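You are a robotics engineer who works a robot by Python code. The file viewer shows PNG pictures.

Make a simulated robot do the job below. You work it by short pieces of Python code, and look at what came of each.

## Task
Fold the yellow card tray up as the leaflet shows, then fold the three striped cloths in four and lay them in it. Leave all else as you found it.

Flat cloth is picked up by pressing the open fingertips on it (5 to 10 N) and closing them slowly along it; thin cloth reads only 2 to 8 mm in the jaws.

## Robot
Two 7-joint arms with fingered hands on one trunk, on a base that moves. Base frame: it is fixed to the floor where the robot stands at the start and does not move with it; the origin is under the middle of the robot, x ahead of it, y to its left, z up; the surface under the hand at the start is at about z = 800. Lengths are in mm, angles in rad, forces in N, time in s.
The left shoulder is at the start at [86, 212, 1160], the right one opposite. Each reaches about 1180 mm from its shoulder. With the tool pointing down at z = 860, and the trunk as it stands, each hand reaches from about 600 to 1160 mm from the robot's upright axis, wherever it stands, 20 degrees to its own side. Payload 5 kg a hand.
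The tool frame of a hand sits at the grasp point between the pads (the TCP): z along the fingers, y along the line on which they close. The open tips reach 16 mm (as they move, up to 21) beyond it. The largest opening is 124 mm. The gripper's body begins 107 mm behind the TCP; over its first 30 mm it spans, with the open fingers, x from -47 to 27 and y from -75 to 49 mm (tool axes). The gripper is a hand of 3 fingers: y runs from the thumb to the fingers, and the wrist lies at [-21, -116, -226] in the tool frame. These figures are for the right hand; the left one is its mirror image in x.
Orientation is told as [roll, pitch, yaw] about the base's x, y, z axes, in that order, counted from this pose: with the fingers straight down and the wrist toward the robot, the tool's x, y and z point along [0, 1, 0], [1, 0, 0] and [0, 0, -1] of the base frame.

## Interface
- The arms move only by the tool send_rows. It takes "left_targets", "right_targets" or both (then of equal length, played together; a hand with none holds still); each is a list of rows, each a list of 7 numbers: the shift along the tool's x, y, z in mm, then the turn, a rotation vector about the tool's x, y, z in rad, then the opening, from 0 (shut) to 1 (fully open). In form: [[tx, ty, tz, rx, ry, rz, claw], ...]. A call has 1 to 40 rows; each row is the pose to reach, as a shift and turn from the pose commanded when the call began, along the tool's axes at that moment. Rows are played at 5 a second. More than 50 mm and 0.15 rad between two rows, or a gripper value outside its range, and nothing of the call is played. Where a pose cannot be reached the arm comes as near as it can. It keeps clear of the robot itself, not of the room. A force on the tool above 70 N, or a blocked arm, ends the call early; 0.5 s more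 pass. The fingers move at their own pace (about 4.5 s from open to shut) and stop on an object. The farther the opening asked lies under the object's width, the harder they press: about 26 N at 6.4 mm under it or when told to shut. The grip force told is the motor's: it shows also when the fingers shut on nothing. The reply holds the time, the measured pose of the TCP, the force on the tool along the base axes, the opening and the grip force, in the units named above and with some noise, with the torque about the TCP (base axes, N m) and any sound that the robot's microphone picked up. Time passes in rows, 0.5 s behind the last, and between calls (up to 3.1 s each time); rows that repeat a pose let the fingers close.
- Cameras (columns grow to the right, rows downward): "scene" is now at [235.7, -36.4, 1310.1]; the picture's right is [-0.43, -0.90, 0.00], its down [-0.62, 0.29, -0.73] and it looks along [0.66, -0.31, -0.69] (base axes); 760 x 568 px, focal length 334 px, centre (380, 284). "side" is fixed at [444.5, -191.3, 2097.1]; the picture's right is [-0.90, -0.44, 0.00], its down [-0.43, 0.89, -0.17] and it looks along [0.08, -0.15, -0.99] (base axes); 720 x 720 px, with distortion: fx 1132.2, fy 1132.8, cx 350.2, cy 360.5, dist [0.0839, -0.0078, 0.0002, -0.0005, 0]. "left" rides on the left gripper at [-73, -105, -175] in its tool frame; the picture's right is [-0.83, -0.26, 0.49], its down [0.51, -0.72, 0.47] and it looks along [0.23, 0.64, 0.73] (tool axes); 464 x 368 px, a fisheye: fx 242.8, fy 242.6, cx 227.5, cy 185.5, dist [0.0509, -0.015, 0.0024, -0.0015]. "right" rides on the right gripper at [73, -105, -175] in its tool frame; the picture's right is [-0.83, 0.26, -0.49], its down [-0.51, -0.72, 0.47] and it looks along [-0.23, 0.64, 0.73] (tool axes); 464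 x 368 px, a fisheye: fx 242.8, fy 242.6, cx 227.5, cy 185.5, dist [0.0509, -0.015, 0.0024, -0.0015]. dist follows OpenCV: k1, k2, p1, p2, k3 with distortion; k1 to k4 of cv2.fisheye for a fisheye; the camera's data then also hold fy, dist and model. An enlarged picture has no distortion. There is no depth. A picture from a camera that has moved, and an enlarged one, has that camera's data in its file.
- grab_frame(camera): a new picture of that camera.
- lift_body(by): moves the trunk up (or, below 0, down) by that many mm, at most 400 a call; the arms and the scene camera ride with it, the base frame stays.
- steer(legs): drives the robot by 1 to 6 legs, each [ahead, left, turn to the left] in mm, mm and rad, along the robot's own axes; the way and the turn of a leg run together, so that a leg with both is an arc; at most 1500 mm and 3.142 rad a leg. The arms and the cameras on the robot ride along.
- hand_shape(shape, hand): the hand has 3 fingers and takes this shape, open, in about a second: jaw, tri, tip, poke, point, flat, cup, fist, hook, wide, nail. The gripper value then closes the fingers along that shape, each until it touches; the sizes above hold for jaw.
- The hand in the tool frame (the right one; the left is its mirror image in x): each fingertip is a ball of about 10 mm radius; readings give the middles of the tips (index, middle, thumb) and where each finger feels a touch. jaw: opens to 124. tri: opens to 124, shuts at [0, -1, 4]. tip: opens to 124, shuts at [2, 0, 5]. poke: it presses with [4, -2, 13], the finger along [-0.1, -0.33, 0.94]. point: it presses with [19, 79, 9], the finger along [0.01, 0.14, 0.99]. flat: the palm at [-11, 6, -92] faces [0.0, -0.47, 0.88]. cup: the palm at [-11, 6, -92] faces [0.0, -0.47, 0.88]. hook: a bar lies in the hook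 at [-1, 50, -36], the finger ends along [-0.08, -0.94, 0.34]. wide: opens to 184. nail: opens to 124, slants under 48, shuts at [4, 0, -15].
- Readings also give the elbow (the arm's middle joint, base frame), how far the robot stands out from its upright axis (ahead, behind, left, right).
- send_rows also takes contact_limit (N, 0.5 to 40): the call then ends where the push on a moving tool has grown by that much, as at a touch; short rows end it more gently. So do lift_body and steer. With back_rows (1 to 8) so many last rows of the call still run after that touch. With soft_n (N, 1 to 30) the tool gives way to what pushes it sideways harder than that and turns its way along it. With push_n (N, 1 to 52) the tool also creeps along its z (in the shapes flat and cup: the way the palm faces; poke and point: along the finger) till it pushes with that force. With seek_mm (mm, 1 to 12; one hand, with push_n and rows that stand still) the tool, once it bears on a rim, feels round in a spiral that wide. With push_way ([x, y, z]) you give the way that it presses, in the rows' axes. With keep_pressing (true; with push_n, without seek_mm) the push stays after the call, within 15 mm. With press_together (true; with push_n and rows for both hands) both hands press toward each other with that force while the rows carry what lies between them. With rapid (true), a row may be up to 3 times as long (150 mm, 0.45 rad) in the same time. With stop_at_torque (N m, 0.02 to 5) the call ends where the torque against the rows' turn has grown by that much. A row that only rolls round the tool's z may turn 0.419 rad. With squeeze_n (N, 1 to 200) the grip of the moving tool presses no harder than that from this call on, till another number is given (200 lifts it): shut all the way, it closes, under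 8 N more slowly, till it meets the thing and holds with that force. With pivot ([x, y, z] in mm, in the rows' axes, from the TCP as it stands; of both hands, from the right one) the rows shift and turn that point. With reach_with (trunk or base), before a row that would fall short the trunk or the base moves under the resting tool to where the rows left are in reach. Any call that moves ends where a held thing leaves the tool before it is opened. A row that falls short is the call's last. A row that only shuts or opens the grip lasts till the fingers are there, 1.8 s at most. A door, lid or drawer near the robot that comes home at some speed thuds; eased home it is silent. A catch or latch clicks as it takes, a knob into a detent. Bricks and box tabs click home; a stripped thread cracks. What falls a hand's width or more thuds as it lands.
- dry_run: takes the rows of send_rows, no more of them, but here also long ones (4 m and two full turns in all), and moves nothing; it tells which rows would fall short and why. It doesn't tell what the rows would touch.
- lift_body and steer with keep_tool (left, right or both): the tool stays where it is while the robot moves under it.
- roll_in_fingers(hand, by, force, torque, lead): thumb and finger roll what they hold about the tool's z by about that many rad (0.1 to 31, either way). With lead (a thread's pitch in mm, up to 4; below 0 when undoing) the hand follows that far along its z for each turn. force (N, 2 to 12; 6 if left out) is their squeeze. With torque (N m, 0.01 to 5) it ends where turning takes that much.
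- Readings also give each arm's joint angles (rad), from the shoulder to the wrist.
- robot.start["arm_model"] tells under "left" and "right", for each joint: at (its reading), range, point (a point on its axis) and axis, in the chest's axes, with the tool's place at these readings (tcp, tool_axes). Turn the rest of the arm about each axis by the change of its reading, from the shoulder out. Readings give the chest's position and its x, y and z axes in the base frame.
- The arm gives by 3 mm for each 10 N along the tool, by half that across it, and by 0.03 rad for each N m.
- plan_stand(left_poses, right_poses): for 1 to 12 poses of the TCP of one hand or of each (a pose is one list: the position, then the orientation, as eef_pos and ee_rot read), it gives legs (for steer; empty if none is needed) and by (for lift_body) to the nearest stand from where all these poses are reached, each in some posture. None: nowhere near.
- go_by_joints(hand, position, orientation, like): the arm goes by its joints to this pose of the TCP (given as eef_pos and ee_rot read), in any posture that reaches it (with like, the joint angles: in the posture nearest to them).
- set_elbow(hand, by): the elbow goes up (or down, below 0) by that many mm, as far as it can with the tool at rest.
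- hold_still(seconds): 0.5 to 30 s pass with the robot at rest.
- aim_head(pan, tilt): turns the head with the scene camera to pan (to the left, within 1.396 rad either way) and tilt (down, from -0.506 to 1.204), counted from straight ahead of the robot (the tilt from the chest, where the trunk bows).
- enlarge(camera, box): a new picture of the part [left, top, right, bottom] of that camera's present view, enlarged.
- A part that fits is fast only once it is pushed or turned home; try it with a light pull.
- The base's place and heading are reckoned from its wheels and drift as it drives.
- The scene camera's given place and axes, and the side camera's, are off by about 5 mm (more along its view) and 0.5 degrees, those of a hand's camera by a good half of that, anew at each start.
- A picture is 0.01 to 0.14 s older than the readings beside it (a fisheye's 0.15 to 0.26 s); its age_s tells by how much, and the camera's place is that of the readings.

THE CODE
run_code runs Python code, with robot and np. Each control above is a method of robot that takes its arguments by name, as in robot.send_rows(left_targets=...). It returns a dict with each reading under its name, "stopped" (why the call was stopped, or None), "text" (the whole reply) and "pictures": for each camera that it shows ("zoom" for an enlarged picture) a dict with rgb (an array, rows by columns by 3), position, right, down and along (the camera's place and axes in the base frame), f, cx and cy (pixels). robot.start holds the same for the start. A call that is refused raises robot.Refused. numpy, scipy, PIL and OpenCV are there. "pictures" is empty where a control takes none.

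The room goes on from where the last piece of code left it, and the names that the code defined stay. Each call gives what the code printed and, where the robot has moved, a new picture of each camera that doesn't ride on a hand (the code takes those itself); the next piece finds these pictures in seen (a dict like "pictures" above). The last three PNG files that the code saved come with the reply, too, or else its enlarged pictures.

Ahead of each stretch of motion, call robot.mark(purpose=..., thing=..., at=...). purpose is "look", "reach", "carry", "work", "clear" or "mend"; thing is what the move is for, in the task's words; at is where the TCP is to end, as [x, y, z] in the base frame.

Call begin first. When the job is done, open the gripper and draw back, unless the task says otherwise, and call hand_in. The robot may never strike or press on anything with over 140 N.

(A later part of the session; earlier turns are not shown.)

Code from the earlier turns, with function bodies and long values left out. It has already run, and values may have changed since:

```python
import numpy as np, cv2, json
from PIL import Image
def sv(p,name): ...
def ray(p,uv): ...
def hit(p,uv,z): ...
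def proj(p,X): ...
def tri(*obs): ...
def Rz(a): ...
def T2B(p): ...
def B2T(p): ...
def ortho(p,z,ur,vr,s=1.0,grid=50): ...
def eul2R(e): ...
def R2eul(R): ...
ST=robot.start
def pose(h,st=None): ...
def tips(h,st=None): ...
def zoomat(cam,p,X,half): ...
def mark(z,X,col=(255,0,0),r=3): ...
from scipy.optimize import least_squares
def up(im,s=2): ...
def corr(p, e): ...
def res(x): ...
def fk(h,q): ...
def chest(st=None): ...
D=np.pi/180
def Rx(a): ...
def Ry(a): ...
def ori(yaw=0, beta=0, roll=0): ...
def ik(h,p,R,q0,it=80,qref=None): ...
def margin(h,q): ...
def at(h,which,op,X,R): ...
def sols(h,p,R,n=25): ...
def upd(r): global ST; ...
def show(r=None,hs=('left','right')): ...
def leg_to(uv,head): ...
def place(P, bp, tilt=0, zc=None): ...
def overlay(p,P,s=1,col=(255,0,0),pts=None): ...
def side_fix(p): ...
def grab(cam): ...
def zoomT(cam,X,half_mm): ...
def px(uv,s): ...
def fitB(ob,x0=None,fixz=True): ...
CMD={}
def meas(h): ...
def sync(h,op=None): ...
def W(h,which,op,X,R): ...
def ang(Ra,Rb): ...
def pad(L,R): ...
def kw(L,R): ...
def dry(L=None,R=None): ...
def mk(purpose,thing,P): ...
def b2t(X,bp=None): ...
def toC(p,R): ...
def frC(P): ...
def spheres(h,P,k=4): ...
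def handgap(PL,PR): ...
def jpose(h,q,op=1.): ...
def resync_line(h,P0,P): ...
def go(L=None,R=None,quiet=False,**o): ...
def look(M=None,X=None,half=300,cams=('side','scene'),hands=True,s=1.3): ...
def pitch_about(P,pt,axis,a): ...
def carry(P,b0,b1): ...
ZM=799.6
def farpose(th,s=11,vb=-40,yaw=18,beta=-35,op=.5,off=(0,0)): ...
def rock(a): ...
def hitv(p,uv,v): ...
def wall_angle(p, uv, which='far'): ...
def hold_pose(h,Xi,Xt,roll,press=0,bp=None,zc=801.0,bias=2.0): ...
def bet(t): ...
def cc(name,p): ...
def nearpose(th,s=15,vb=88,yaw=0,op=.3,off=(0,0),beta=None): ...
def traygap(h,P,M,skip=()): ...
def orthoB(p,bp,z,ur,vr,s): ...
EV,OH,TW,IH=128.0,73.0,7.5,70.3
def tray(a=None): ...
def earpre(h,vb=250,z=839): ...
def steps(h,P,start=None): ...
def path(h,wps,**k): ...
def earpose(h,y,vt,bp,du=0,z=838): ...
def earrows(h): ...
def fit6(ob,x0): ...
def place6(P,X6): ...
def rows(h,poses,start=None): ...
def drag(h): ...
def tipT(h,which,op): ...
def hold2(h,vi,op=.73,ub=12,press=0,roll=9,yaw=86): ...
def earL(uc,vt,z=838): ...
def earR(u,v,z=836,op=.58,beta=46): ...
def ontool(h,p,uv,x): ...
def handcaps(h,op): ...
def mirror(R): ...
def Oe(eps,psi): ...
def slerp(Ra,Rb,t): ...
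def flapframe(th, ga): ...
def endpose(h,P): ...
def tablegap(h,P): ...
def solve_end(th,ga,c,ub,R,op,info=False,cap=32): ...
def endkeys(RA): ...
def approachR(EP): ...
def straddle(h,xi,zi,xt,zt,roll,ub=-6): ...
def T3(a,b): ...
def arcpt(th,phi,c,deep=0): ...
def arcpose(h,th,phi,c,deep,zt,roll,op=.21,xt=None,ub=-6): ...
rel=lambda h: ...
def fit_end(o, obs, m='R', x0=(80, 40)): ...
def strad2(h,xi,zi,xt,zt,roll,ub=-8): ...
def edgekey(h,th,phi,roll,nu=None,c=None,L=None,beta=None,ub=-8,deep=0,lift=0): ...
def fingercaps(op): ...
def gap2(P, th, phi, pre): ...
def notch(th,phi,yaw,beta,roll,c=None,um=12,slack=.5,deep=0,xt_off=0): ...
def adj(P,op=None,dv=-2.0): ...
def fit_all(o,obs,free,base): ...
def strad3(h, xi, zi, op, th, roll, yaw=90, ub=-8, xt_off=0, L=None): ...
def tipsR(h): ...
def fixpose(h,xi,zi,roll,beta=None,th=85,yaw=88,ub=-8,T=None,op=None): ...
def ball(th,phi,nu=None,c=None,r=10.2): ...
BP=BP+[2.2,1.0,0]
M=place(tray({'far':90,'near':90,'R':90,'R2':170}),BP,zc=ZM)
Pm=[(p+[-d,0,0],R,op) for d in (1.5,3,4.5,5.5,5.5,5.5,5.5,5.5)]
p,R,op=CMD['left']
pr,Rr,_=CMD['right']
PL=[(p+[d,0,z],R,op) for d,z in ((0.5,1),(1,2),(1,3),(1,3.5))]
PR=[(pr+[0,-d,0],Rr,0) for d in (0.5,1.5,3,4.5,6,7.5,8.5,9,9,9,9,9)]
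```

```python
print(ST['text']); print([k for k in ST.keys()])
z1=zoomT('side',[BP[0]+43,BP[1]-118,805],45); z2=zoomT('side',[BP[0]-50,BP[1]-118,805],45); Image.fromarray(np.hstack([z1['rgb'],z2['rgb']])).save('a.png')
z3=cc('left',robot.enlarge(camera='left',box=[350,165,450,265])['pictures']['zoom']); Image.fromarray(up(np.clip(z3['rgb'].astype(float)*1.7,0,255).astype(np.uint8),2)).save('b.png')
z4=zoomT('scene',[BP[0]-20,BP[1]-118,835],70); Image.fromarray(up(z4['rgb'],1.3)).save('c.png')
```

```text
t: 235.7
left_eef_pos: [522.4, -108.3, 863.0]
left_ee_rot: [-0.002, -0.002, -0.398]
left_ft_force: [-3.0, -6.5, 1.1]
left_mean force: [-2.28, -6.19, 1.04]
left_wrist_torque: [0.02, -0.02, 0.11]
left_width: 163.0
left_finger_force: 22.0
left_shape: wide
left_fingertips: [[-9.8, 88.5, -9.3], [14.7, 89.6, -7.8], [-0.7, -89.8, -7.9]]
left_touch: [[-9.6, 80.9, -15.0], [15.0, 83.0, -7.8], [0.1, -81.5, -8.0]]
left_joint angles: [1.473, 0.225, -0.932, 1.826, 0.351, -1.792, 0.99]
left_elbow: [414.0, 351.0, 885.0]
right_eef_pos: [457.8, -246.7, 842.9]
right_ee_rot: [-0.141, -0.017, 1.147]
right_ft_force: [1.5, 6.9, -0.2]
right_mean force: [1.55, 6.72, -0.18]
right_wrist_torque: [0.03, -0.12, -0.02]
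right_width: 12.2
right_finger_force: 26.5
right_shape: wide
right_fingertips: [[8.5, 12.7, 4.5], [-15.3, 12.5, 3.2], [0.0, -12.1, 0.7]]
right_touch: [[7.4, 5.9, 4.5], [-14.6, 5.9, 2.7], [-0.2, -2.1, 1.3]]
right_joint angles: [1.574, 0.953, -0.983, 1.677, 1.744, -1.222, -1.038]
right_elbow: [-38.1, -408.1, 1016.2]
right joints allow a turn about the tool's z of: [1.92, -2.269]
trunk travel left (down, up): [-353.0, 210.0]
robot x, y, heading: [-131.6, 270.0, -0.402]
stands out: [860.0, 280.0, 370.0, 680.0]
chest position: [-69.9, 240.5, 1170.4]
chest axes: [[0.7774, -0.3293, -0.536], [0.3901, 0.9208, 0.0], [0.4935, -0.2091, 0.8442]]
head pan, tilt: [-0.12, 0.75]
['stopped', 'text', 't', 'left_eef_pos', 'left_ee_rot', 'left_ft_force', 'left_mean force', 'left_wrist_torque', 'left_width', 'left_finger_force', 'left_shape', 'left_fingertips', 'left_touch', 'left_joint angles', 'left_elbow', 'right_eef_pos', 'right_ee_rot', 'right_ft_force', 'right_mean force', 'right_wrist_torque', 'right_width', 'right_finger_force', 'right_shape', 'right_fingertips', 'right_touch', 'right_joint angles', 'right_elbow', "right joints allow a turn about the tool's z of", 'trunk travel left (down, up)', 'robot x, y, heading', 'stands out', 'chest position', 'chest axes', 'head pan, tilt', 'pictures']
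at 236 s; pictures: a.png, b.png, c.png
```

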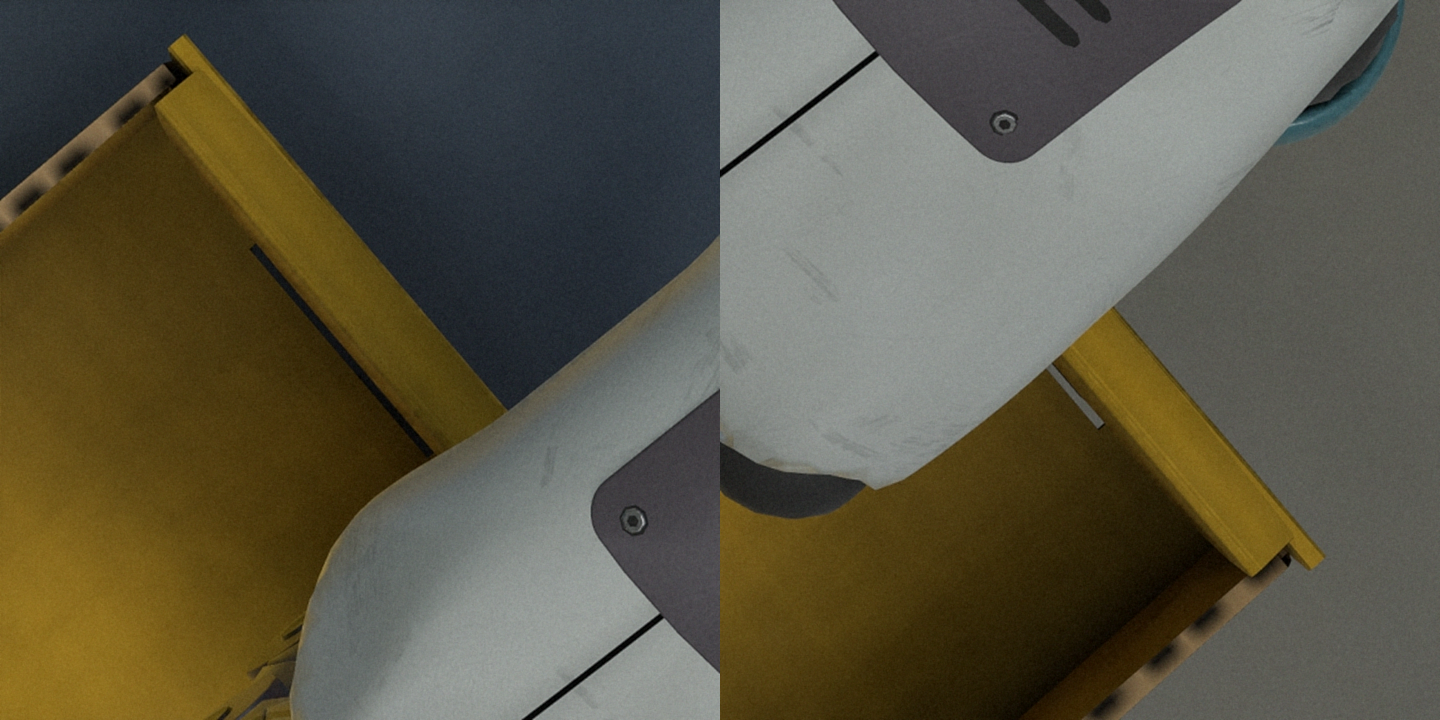

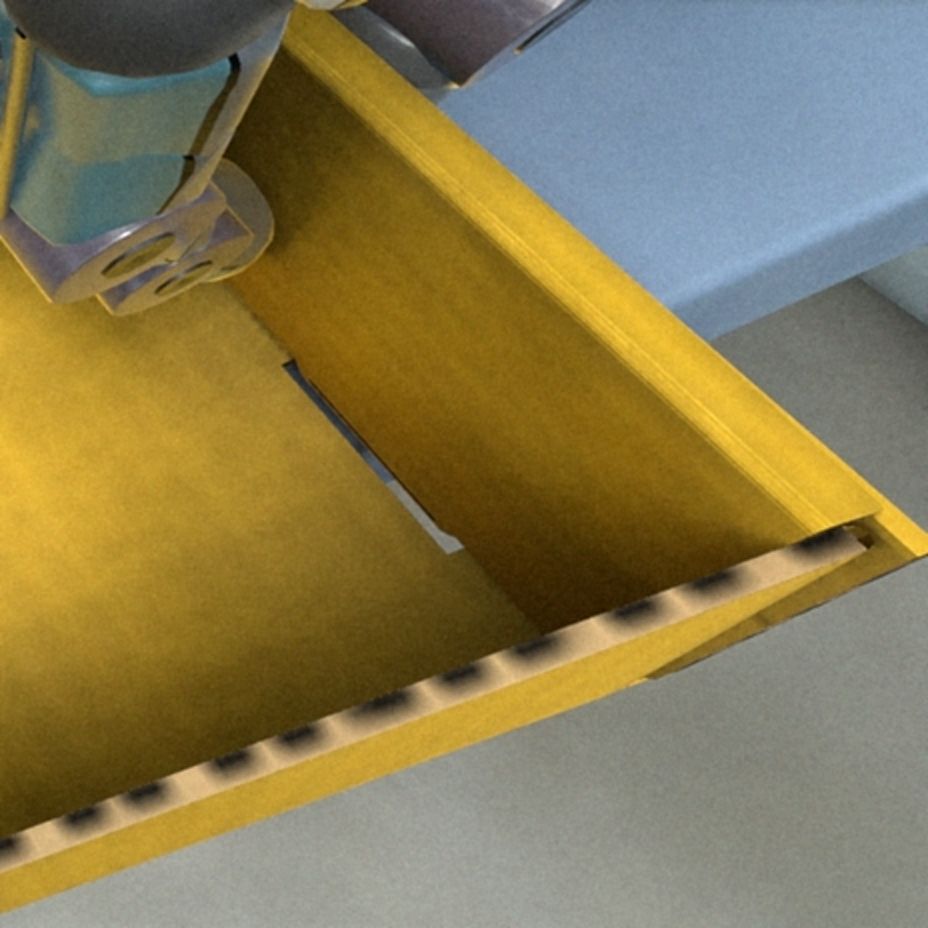

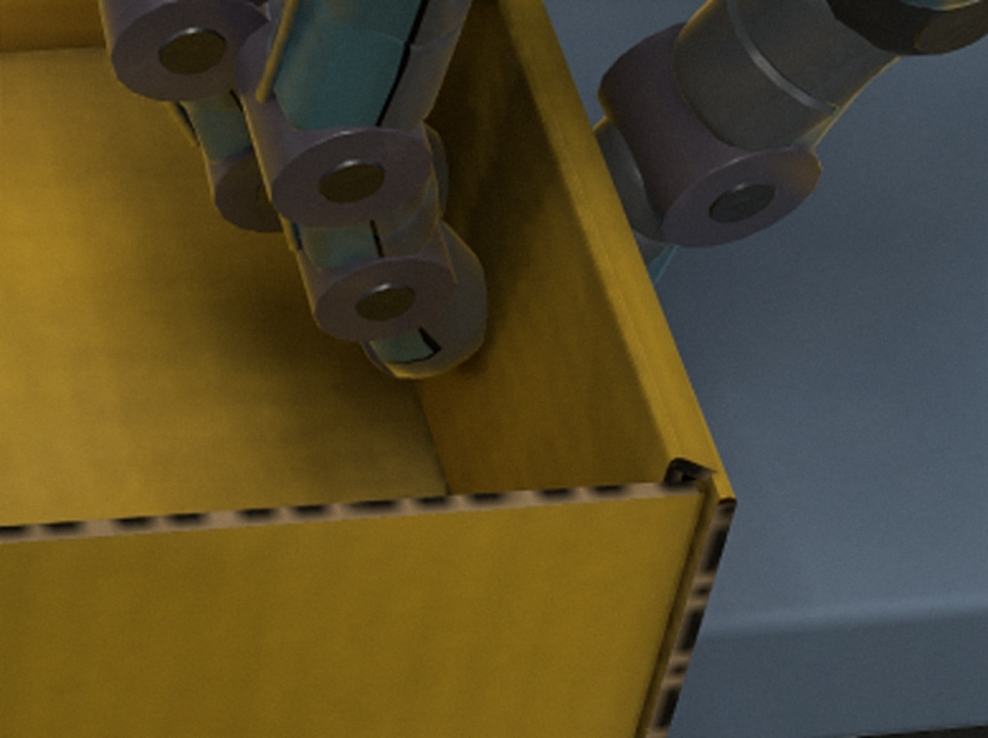

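```python
def placeF(P,x):
    R=Rz(x[3]*D)@Ry(x[4]*D)@Rx(x[5]*D); return {k:X@R.T+[x[0],x[1],ZM+x[2]] for k,X in P.items()}
def fit_full(o,obs,free,base,x6=None,w=(.05,.05,.15,.3,.3,.5)):
    x0=np.r_[[BP[0],BP[1],0,BP[2]/D,0,0] if x6 is None else x6,[base[k] for k in free]]
    def f(x):
        a=dict(base); a.update(zip(free,x[6:])); M=placeF(tray(a),x); r=[]
        for c,k,i,uv,s in obs:
            p=o[c]; X=T2B(M[k][i]); r+=list((proj(p,X)[0]-np.ravel(px(uv,s)))*np.linalg.norm(X-p['position'])/p['f'])
        return np.r_[r,(x[:6]-x0[:6])*w]
    s_=least_squares(f,x0); print(dict(zip(['u','v','z','yaw','pitch','roll']+list(free),s_.x.round(1).tolist())),s_.fun.round(1)); return s_.x
o=look(None,X=[BP[0],BP[1]+10,840],half=215)
```

```text
at 236 s; pictures: a.png, b.png, c.png
```

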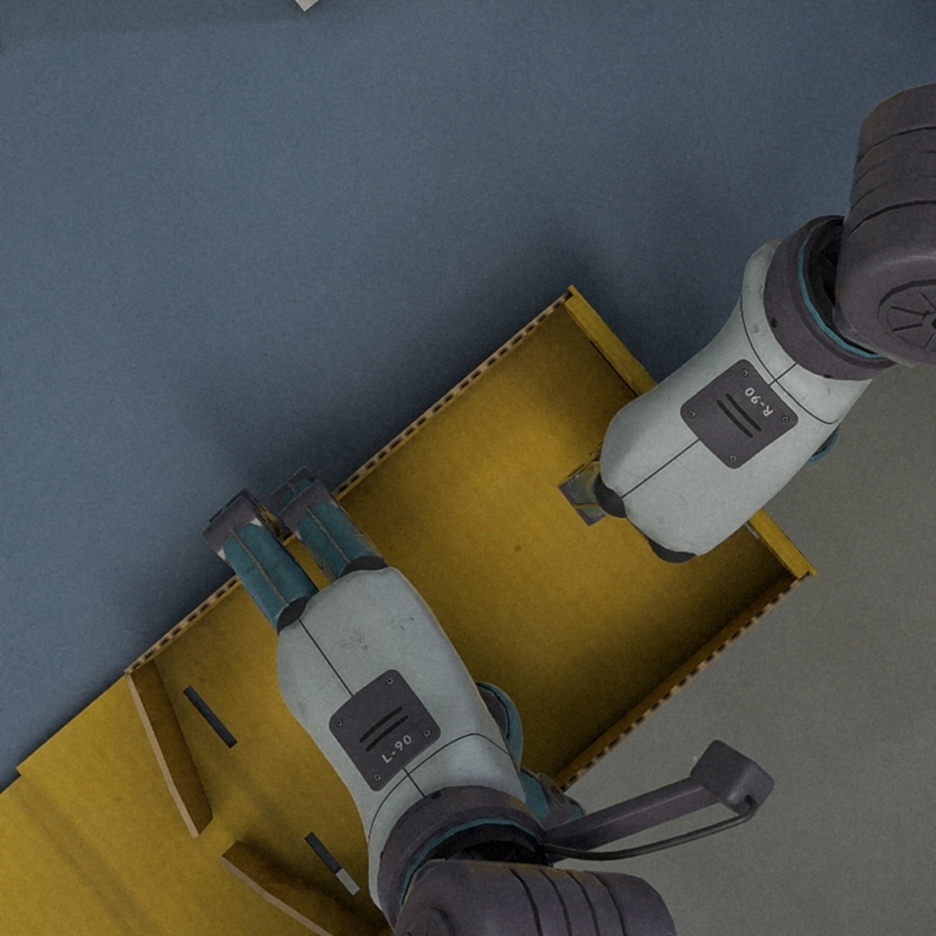

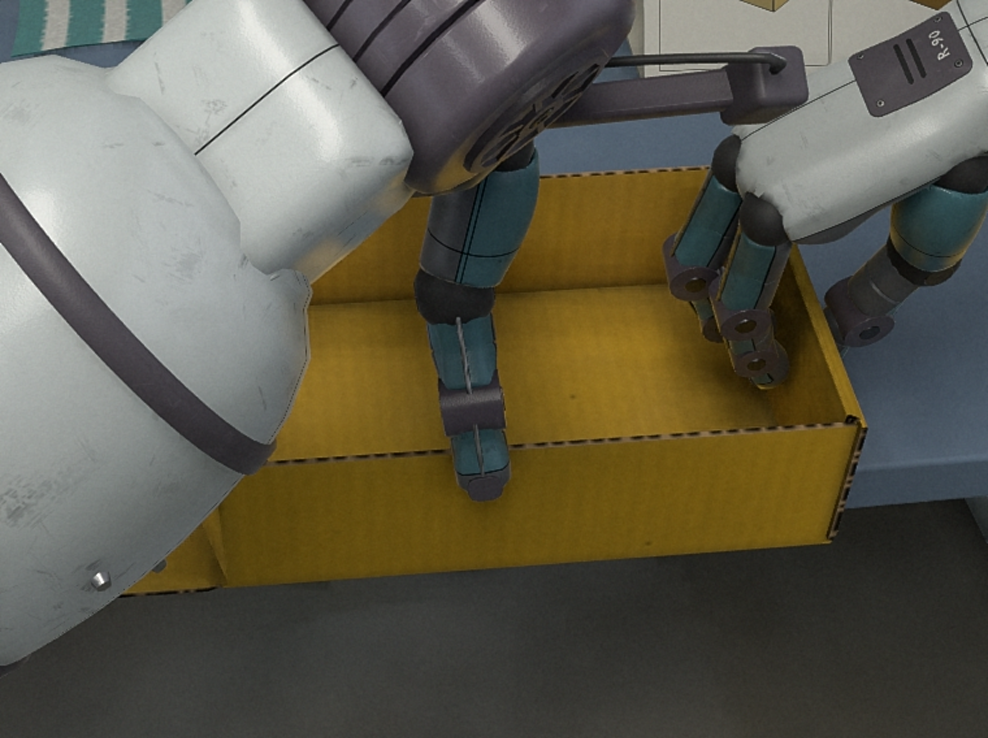

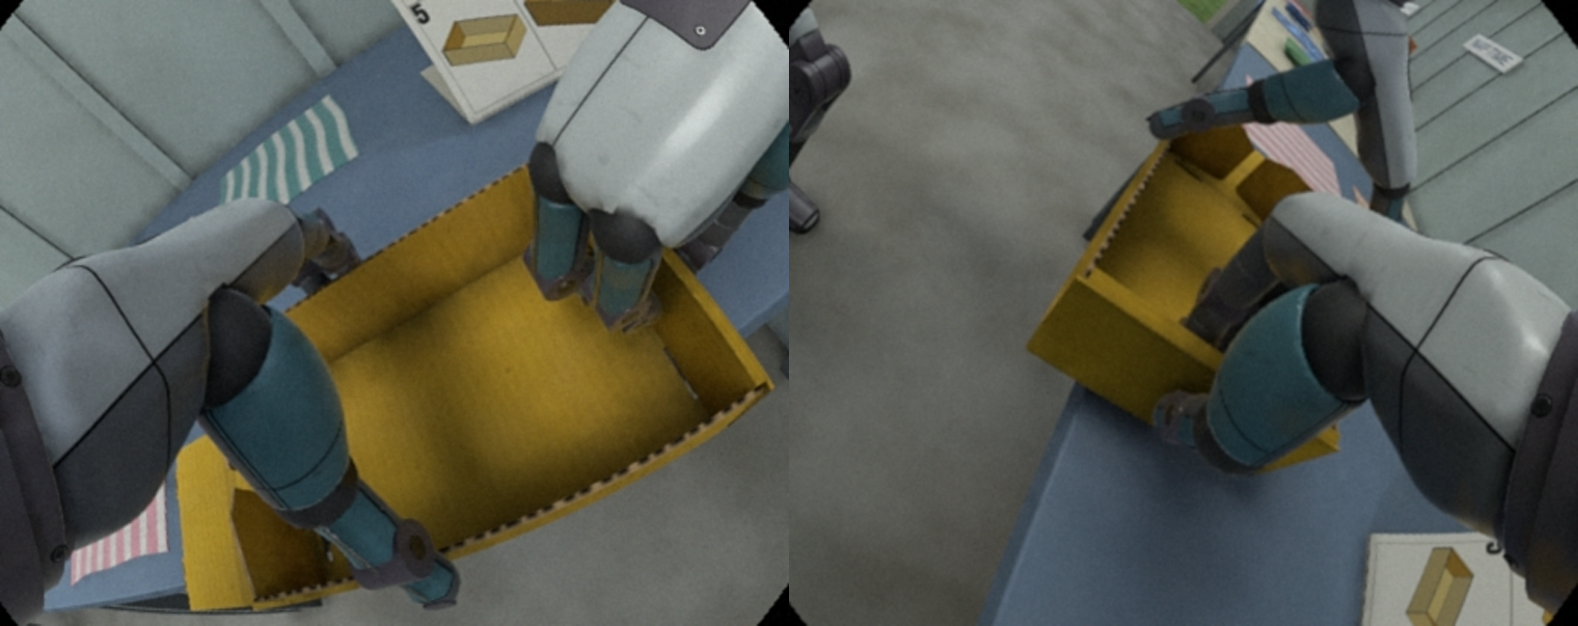

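```python
obs=[('side','R',1,(571,287),1.3),('side','R',2,(815,572),1.3),('scene','R',2,(864,427),1.3),('scene','R',3,(835,538),1.3),('scene','near',0,(226,585),1.3),('side','far',1,(126,672),1.3),('side','far',2,(565,297),1.3),('scene','near',2,(855,423),1.3),
     ('side','Lslot1',1,(192,686),1.3),('side','Lslot1',3,(230,748),1.3),('side','Lslot-1',0,(312,832),1.3),('side','Lslot-1',2,(352,894),1.3),('right','R',3,(1030-789,348),1.7),('right','R',2,(1080-789,275),1.7),('right','R',0,(1337-789,449),1.7)]
x=fit_full(o,obs,['R','far','near'],{'R':90,'R2':180,'far':90,'near':90})
```

```text
{'u': 46.7, 'v': 166.3, 'z': 26.4, 'yaw': 0.5, 'pitch': -16.2, 'roll': -3.0, 'R': 89.7, 'far': 80.6, 'near': 92.0} [  3.9   8.7   6.5   5.9   4.5   0.5  -0.2 -12.    4.5  -3.   -7.3  10.2  -2.8  -1.4   4.1  -1.3  -5.7   1.9  -3.    1.4  -1.2  -3.1   0.1  -4.3
   9.2   4.6  -2.2  -5.1 -18.6   9.3   0.4   0.1   4.    0.   -4.9  -1.5]
at 236 s; pictures: none, as the robot has not moved
```

```python
obs[-1]=('right','R',1,(1337-789,449),1.7)
x=fit_full(o,obs[:-1],['R','far','near'],{'R':90,'R2':180,'far':90,'near':90})
x=fit_full(o,obs,['R','far','near'],{'R':90,'R2':180,'far':90,'near':90})
```

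```text
{'u': 43.1, 'v': 167.5, 'z': 4.9, 'yaw': -1.3, 'pitch': -3.5, 'roll': -0.8, 'R': 89.6, 'far': 90.0, 'near': 90.1} [ 0.1 -0.1  0.7  1.2  0.2 -0.6 -2.6  0.9  0.6  0.3 -1.   1.1  1.3 -1.4  0.3 -0.1 -0.1 -0.7  0.8  0.3  0.4 -0.9  0.6  0.5  0.3 -0.4  1.5  0.8  0.2
  0.2  0.7 -0.5 -1.  -0.4]
{'u': 42.8, 'v': 167.6, 'z': 4.0, 'yaw': -1.4, 'pitch': -3.0, 'roll': -0.6, 'R': 89.9, 'far': 90.1, 'near': 90.2} [-0.3  0.   0.3  1.3 -0.4 -0.3 -2.7  1.6  0.4  0.4 -0.8  0.8  1.5 -1.4  0.1 -0.   0.2 -0.6  1.   0.5  0.5 -0.6  0.6  0.8 -0.1 -0.6  1.6  1.   1.7
  1.5  0.2  0.2  0.6 -0.5 -0.9 -0.3]
at 236 s; pictures: none, as the robot has not moved
```

```python
C0=np.array([x[0],x[1],ZM+x[2]]); Rt=Rz(x[3]*D)@Ry(x[4]*D)@Rx(x[5]*D); Rf=Rz(x[3]*D); dR=Rf@Rt.T; C1=np.array([x[0],x[1],ZM])
def flat_(P,dp): return (C1+dR@(P[0]-C0)+dp,dR@P[1],P[2])
L1=flat_(CMD['left'],np.array([0,-2,-0.5])); R1=flat_(CMD['right'],np.array([0,2.5,-1]))
Rp=Rx(-7*D)@R1[1]; print((R2eul(R1[1])/D).round(1),(R2eul(Rp)/D).round(1))
R2_=(R1[0]+[0,0,-13],Rp,0)
print(handgap((L1[0],L1[1],1),R2_))
PL=path('left',[L1],n=4); PR=path('right',[R1],n=4,ease=(1,0))+path('right',[R2_],n=7,start=R1,ease=(0,1)); 
mk('work','top of the right inner wall',PR); r=go(L=PL,R=PR+[PR[-1]]*2)
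print(ST['right_fingertips'],ST['right_wrist_torque'])
z3=cc('left',robot.enlarge(camera='left',box=[350,165,450,265])['pictures']['zoom']); Image.fromarray(up(np.clip(z3['rgb'].astype(float)*1.7,0,255).astype(np.uint8),2)).save('b.png')
z4=zoomT('scene',[BP[0]-20,BP[1]-118,835],70); Image.fromarray(up(z4['rgb'],1.3)).save('c.png')
```

```text
[-5.3 -1.5 88.5] [-5.5  5.5 88.5]
(np.float64(78.0), 'palm', 'middle0')
t 238.5 stopped None
  left T [ 42.  193.2 860.2] rpy [0.6 3.6 1. ] F [ 2.6 -2.4  0.9] w 162.7 g 21.8 elb [-230.  568.  898.]
  right T [ 37.1  42.9 837.4] rpy [-5.8  4.7 88.3] F [-1.   2.3 26.3] w 11.6 g 25.7 elb [-338. -289. 1019.]
   > left_mean force: [1.8, -3.21, 0.96]
   > left_touch: [[-9.0, 80.7, -13.0], [14.7, 82.0, -7.3], [-0.1, -81.6, -8.4]]
   > right_mean force: [0.46, 2.19, 26.43]
   > right_touch: [[7.0, 5.0, 3.8], [-15.9, 4.8, 4.6], [0.3, -5.3, 0.9]]
   > left joints allow a turn about the tool's z of: [4.014, -0.349]
   > right joints allow a turn about the tool's z of: [1.745, -2.443]
[[7.4, 11.3, 2.6], [-16.7, 11.6, 3.9], [-0.3, -12.7, 2.7]] [0.12, -0.14, -0.04]
at 239 s; pictures: scene, side, b.png, c.png
```

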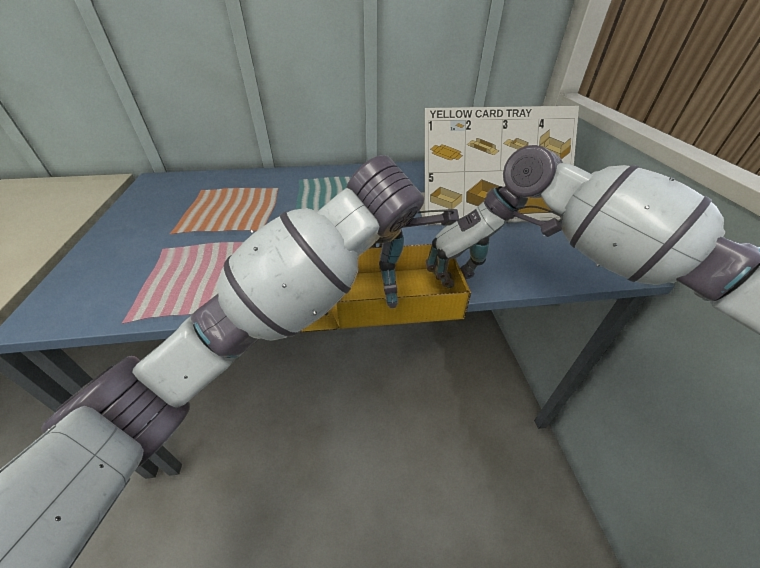

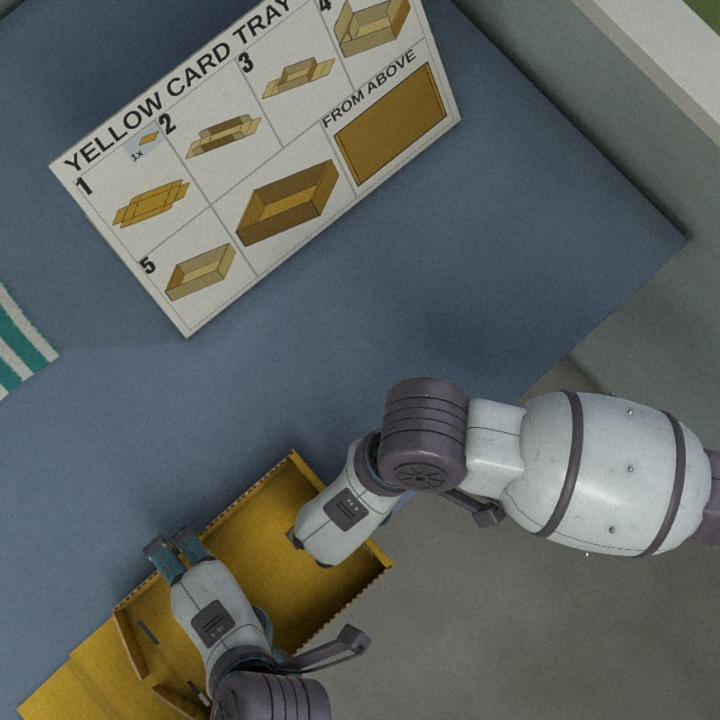

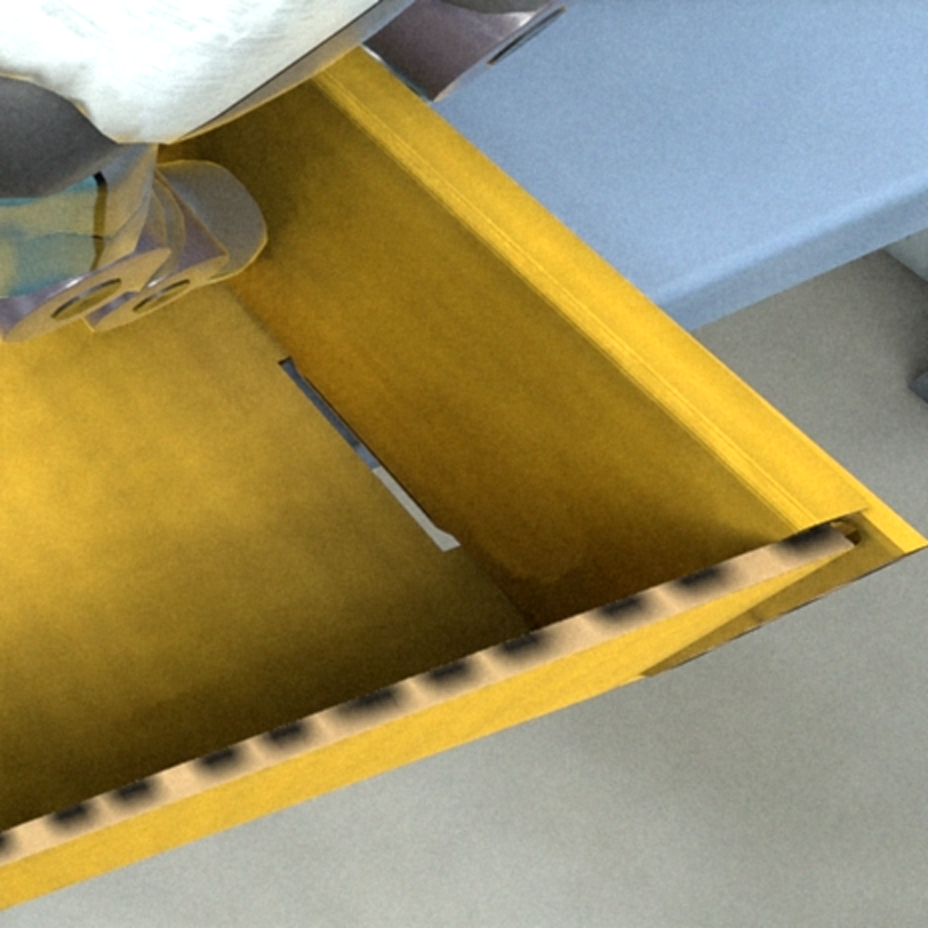

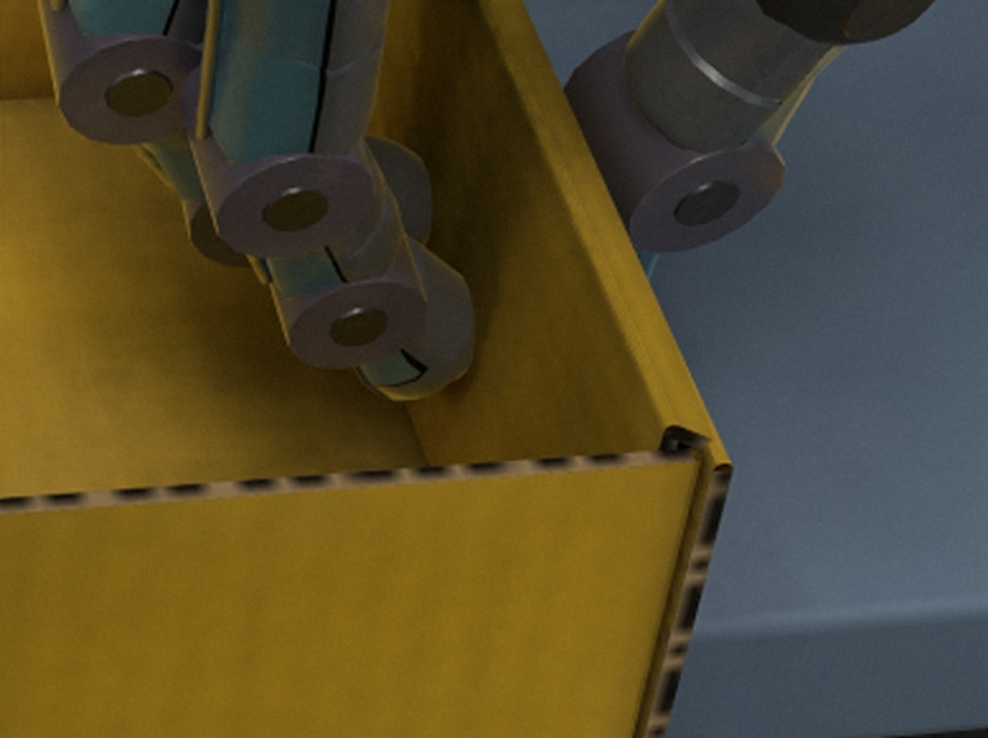

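```python
o=look(None,X=[BP[0],BP[1]+10,840],half=215)
BP=np.array([44.5,167.3,-1.4*D])
def toppress(h,ub,x_in,z,beta,yaw=90,roll=0,op=.9):
    # pose of hand h (the one from the other side) with its index ball over the strip of the opposite end
    s=1 if h=='left' else -1
    R=ori(-s*yaw+BP[2]/D,beta,s*roll); X=b2t([ub,s*(-EV+x_in),ZM+z])
    return (X-R@tipT(h,'index',op),R,op)
Rnow=(meas('right')[0],meas('right')[1],.05)
M=place(tray({'far':90,'near':90,'R':90,'R2':180,'farR':90,'nearR':90,'farL':72,'nearL':72}),BP,zc=ZM)
for ub,beta,yaw,roll in ((48,25,90,0),(52,25,90,0),(52,30,90,0),(55,30,85,0),(55,25,90,-6),(58,30,90,-8),(58,30,80,-8)):
    P=toppress('left',ub,5,87,beta,yaw,roll); t=lambda w:(P[0]+P[1]@tipT('left',w,P[2])-[BP[0],BP[1]-128,ZM]).round()
    print(ub,beta,yaw,roll,handgap(P,Rnow),traygap('left',P,M,skip=('R','Rtop','Rin','farR','nearR')),t('middle'),t('thumb'))
```

```text
48 25 90 0 (np.float64(13.0), 'index0', 'palm') (5.9, 'middle2', 'far') [69.  2. 87.] [ 57. 123.  33.]
52 25 90 0 (np.float64(16.8), 'index0', 'palm') (4.2, 'middle2', 'far') [73.  2. 87.] [ 61. 123.  33.]
52 30 90 0 (np.float64(17.9), 'index0', 'palm') (4.2, 'middle2', 'far') [73.  2. 87.] [ 60. 117.  23.]
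55 30 85 0 (np.float64(17.8), 'index0', 'palm') (3.6, 'middle2', 'far') [76.  4. 87.] [ 54. 118.  23.]
55 25 90 -6 (np.float64(24.6), 'index0', 'palm') (-1.2, 'thumb2', 'far') [76.  1. 85.] [ 64. 122.  32.]
58 30 90 -8 (np.float64(30.0), 'index0', 'palm') (-7.1, 'thumb2', 'far') [79.  1. 85.] [ 67. 117.  22.]
58 30 80 -8 (np.float64(24.5), 'index0', 'palm') (0.6, 'middle2', 'far') [79.  5. 85.] [ 47. 117.  22.]
at 239 s; pictures: a.png, b.png, c.png
```

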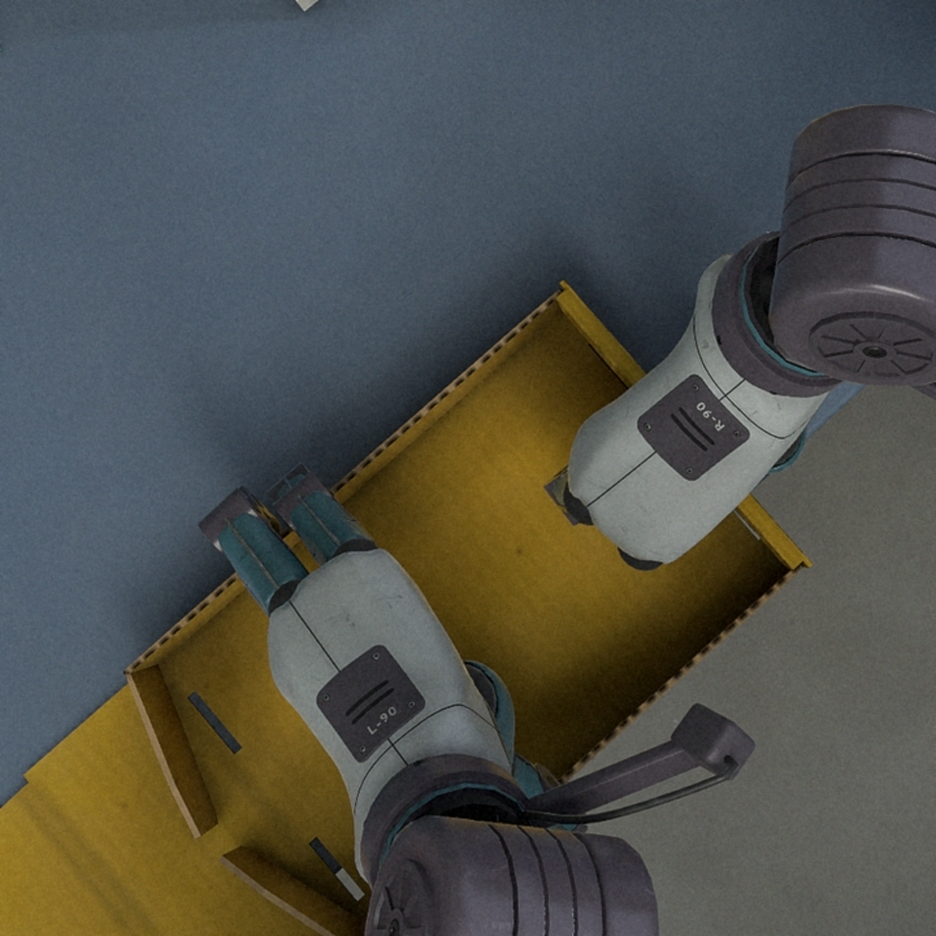

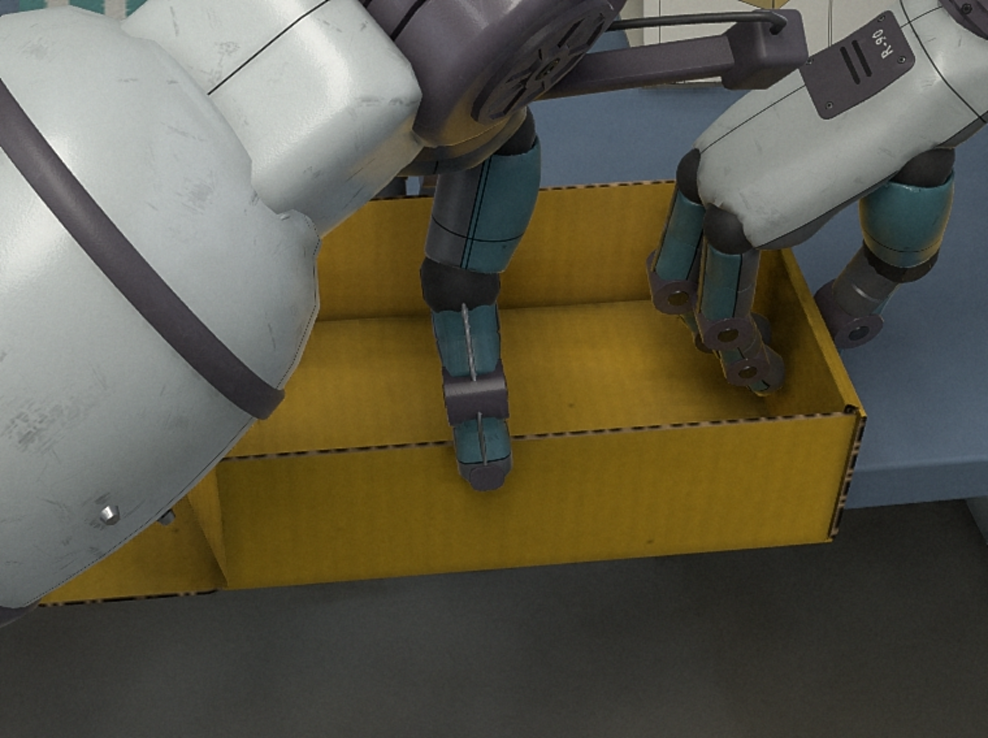

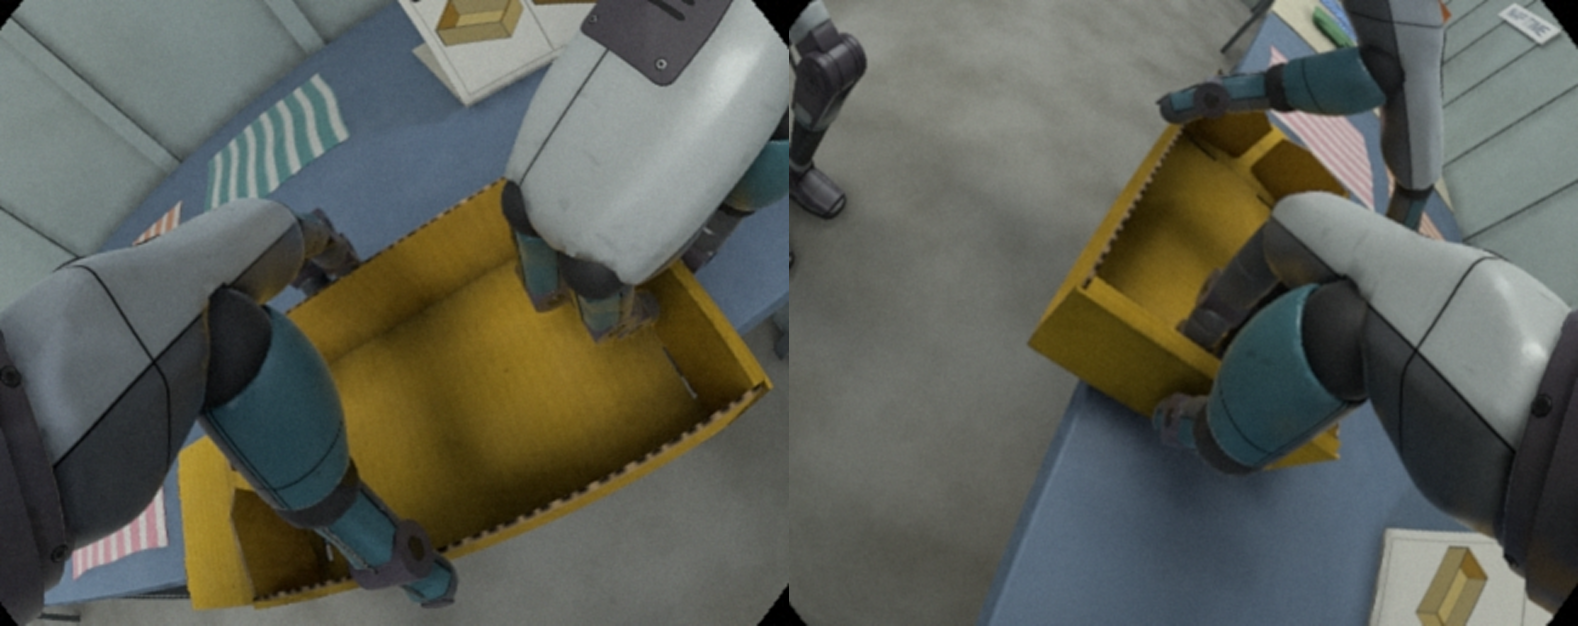

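```python
obs=[('side','R',1,(563,282),1.3),('side','R',2,(810,566),1.3),('scene','R',2,(864,417),1.3),('scene','R',3,(835,537),1.3),('scene','near',0,(226,586),1.3),('side','far',1,(126,671),1.3),('side','far',2,(558,292),1.3),('scene','near',2,(855,414),1.3),
     ('side','Lslot1',1,(197,692),1.3),('side','Lslot1',3,(235,754),1.3),('side','Lslot-1',0,(317,837),1.3),('side','Lslot-1',2,(357,899),1.3)]
x=fit_full(o,obs,['R','far','near'],{'R':90,'R2':180,'far':90,'near':90})
BP=np.array([x[0],x[1],x[3]*D])
p,R,op=CMD['left']; 
TP=lambda z:toppress('left',51,5,z,25,89,0,.9)
Wp=[(p+[0,0,1],R,176/124),(p+[0,2,32],ori(-6,2,0),176/124),(np.array([60,190,915.]),ori(-40,6,0),1.15),(TP(112)[0]+[-6,22,0],ori(-80,20,0),.92),TP(95)]
PL=[Wp[0]]*2+path('left',Wp[1:],v=20,w=.11,do=.06,start=Wp[0])
pr,Rr=meas('right'); Rr0=ori(88.5,0,-6); PR=path('right',[(pr+[0,0,-3],Rr0,0)],n=5)
M=place(tray({'far':90,'near':90,'R':90,'R2':180,'farR':90,'nearR':90,'farL':72,'nearL':72}),BP,zc=ZM)
print(len(PL),[handgap(P,PR[-1])[0] for P in PL]); print([traygap('left',(P[0],P[1],min(P[2],1)),M)[0] for P in PL[6:]])
r=dry(L=PL,R=PR)
if 'every row is in reach' in r['text']:
    mk('reach','top of the right inner wall',PL); r=go(L=PL,R=PR)
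    print((B2T(tips('left'))-[BP[0],BP[1]-128,ZM]).round(1))
    o=look({k:M[k] for k in('Rtop','far','near')},X=[BP[0]+30,BP[1]-110,870],half=110)
```

```text
{'u': 41.5, 'v': 168.1, 'z': 1.7, 'yaw': -0.7, 'pitch': 0.4, 'roll': -0.5, 'R': 89.7, 'far': 90.3, 'near': 89.3} [-0.   0.1  0.4 -0.  -0.3 -1.1 -1.8  0.7  0.7  0.5 -1.1  0.8  1.3 -1.   0.3 -0.1 -0.2 -0.7  0.5  0.2 -0.  -0.6  0.2  0.9 -0.2  0.   0.2  0.2  0.1
 -0.2]
20 [np.float64(79.1), np.float64(79.1), np.float64(80.9), np.float64(83.9), np.float64(83.1), np.float64(80.4), np.float64(77.5), np.float64(72.8), np.float64(66.2), np.float64(60.0), np.float64(54.0), np.float64(47.6), np.float64(41.0), np.float64(35.4), np.float64(31.5), np.float64(25.3), np.float64(20.5), np.float64(16.8), np.float64(14.0), np.float64(13.4)]
[20.8, 27.9, 32.4, 34.5, 35.5, 35.6, 34.9, 33.5, 31.1, 28.0, 24.6, 20.2, 13.2, 9.5]
dry: every row is in reach
left fingertips at the last pose, as now bent (base frame): [[504.0, -278.0, 917.0], [525.0, -290.0, 917.0], [575.0, -134.0, 840.0]]
right fingertips at the last pose, as now bent (base frame): [[459.0, -232.0, 831.0], [481.0, -240.0, 833.0], [456.0, -255.0, 833.0]]
t 243.0 stopped None
  left T [ 98.4 106.1 871.6] rpy [  0.2 -25.1 -90. ] F [-0.5  0.2 -0.7] w 112.2 g 0.0 elb [-223.  560.  906.]
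  right T [ 37.6  43.4 838.2] rpy [-6.  -0.2 88.4] F [-2.5 -2.1  9.2] w 10.4 g 26.1 elb [-348. -294. 1013.]
   > right_touch: [[6.3, 3.7, 4.4], [-15.8, 5.1, 3.6], [0.5, -5.0, 2.0]]
   > left joints allow a turn about the tool's z of: [2.094, -3.665]
   > right joints allow a turn about the tool's z of: [3.491, -2.269]
[[ 49.8   4.8  95.9]
 [ 72.    4.2  94.7]
 [ 57.2 126.7  40.1]]
at 243 s; pictures: scene, side, a.png, b.png, c.png
```

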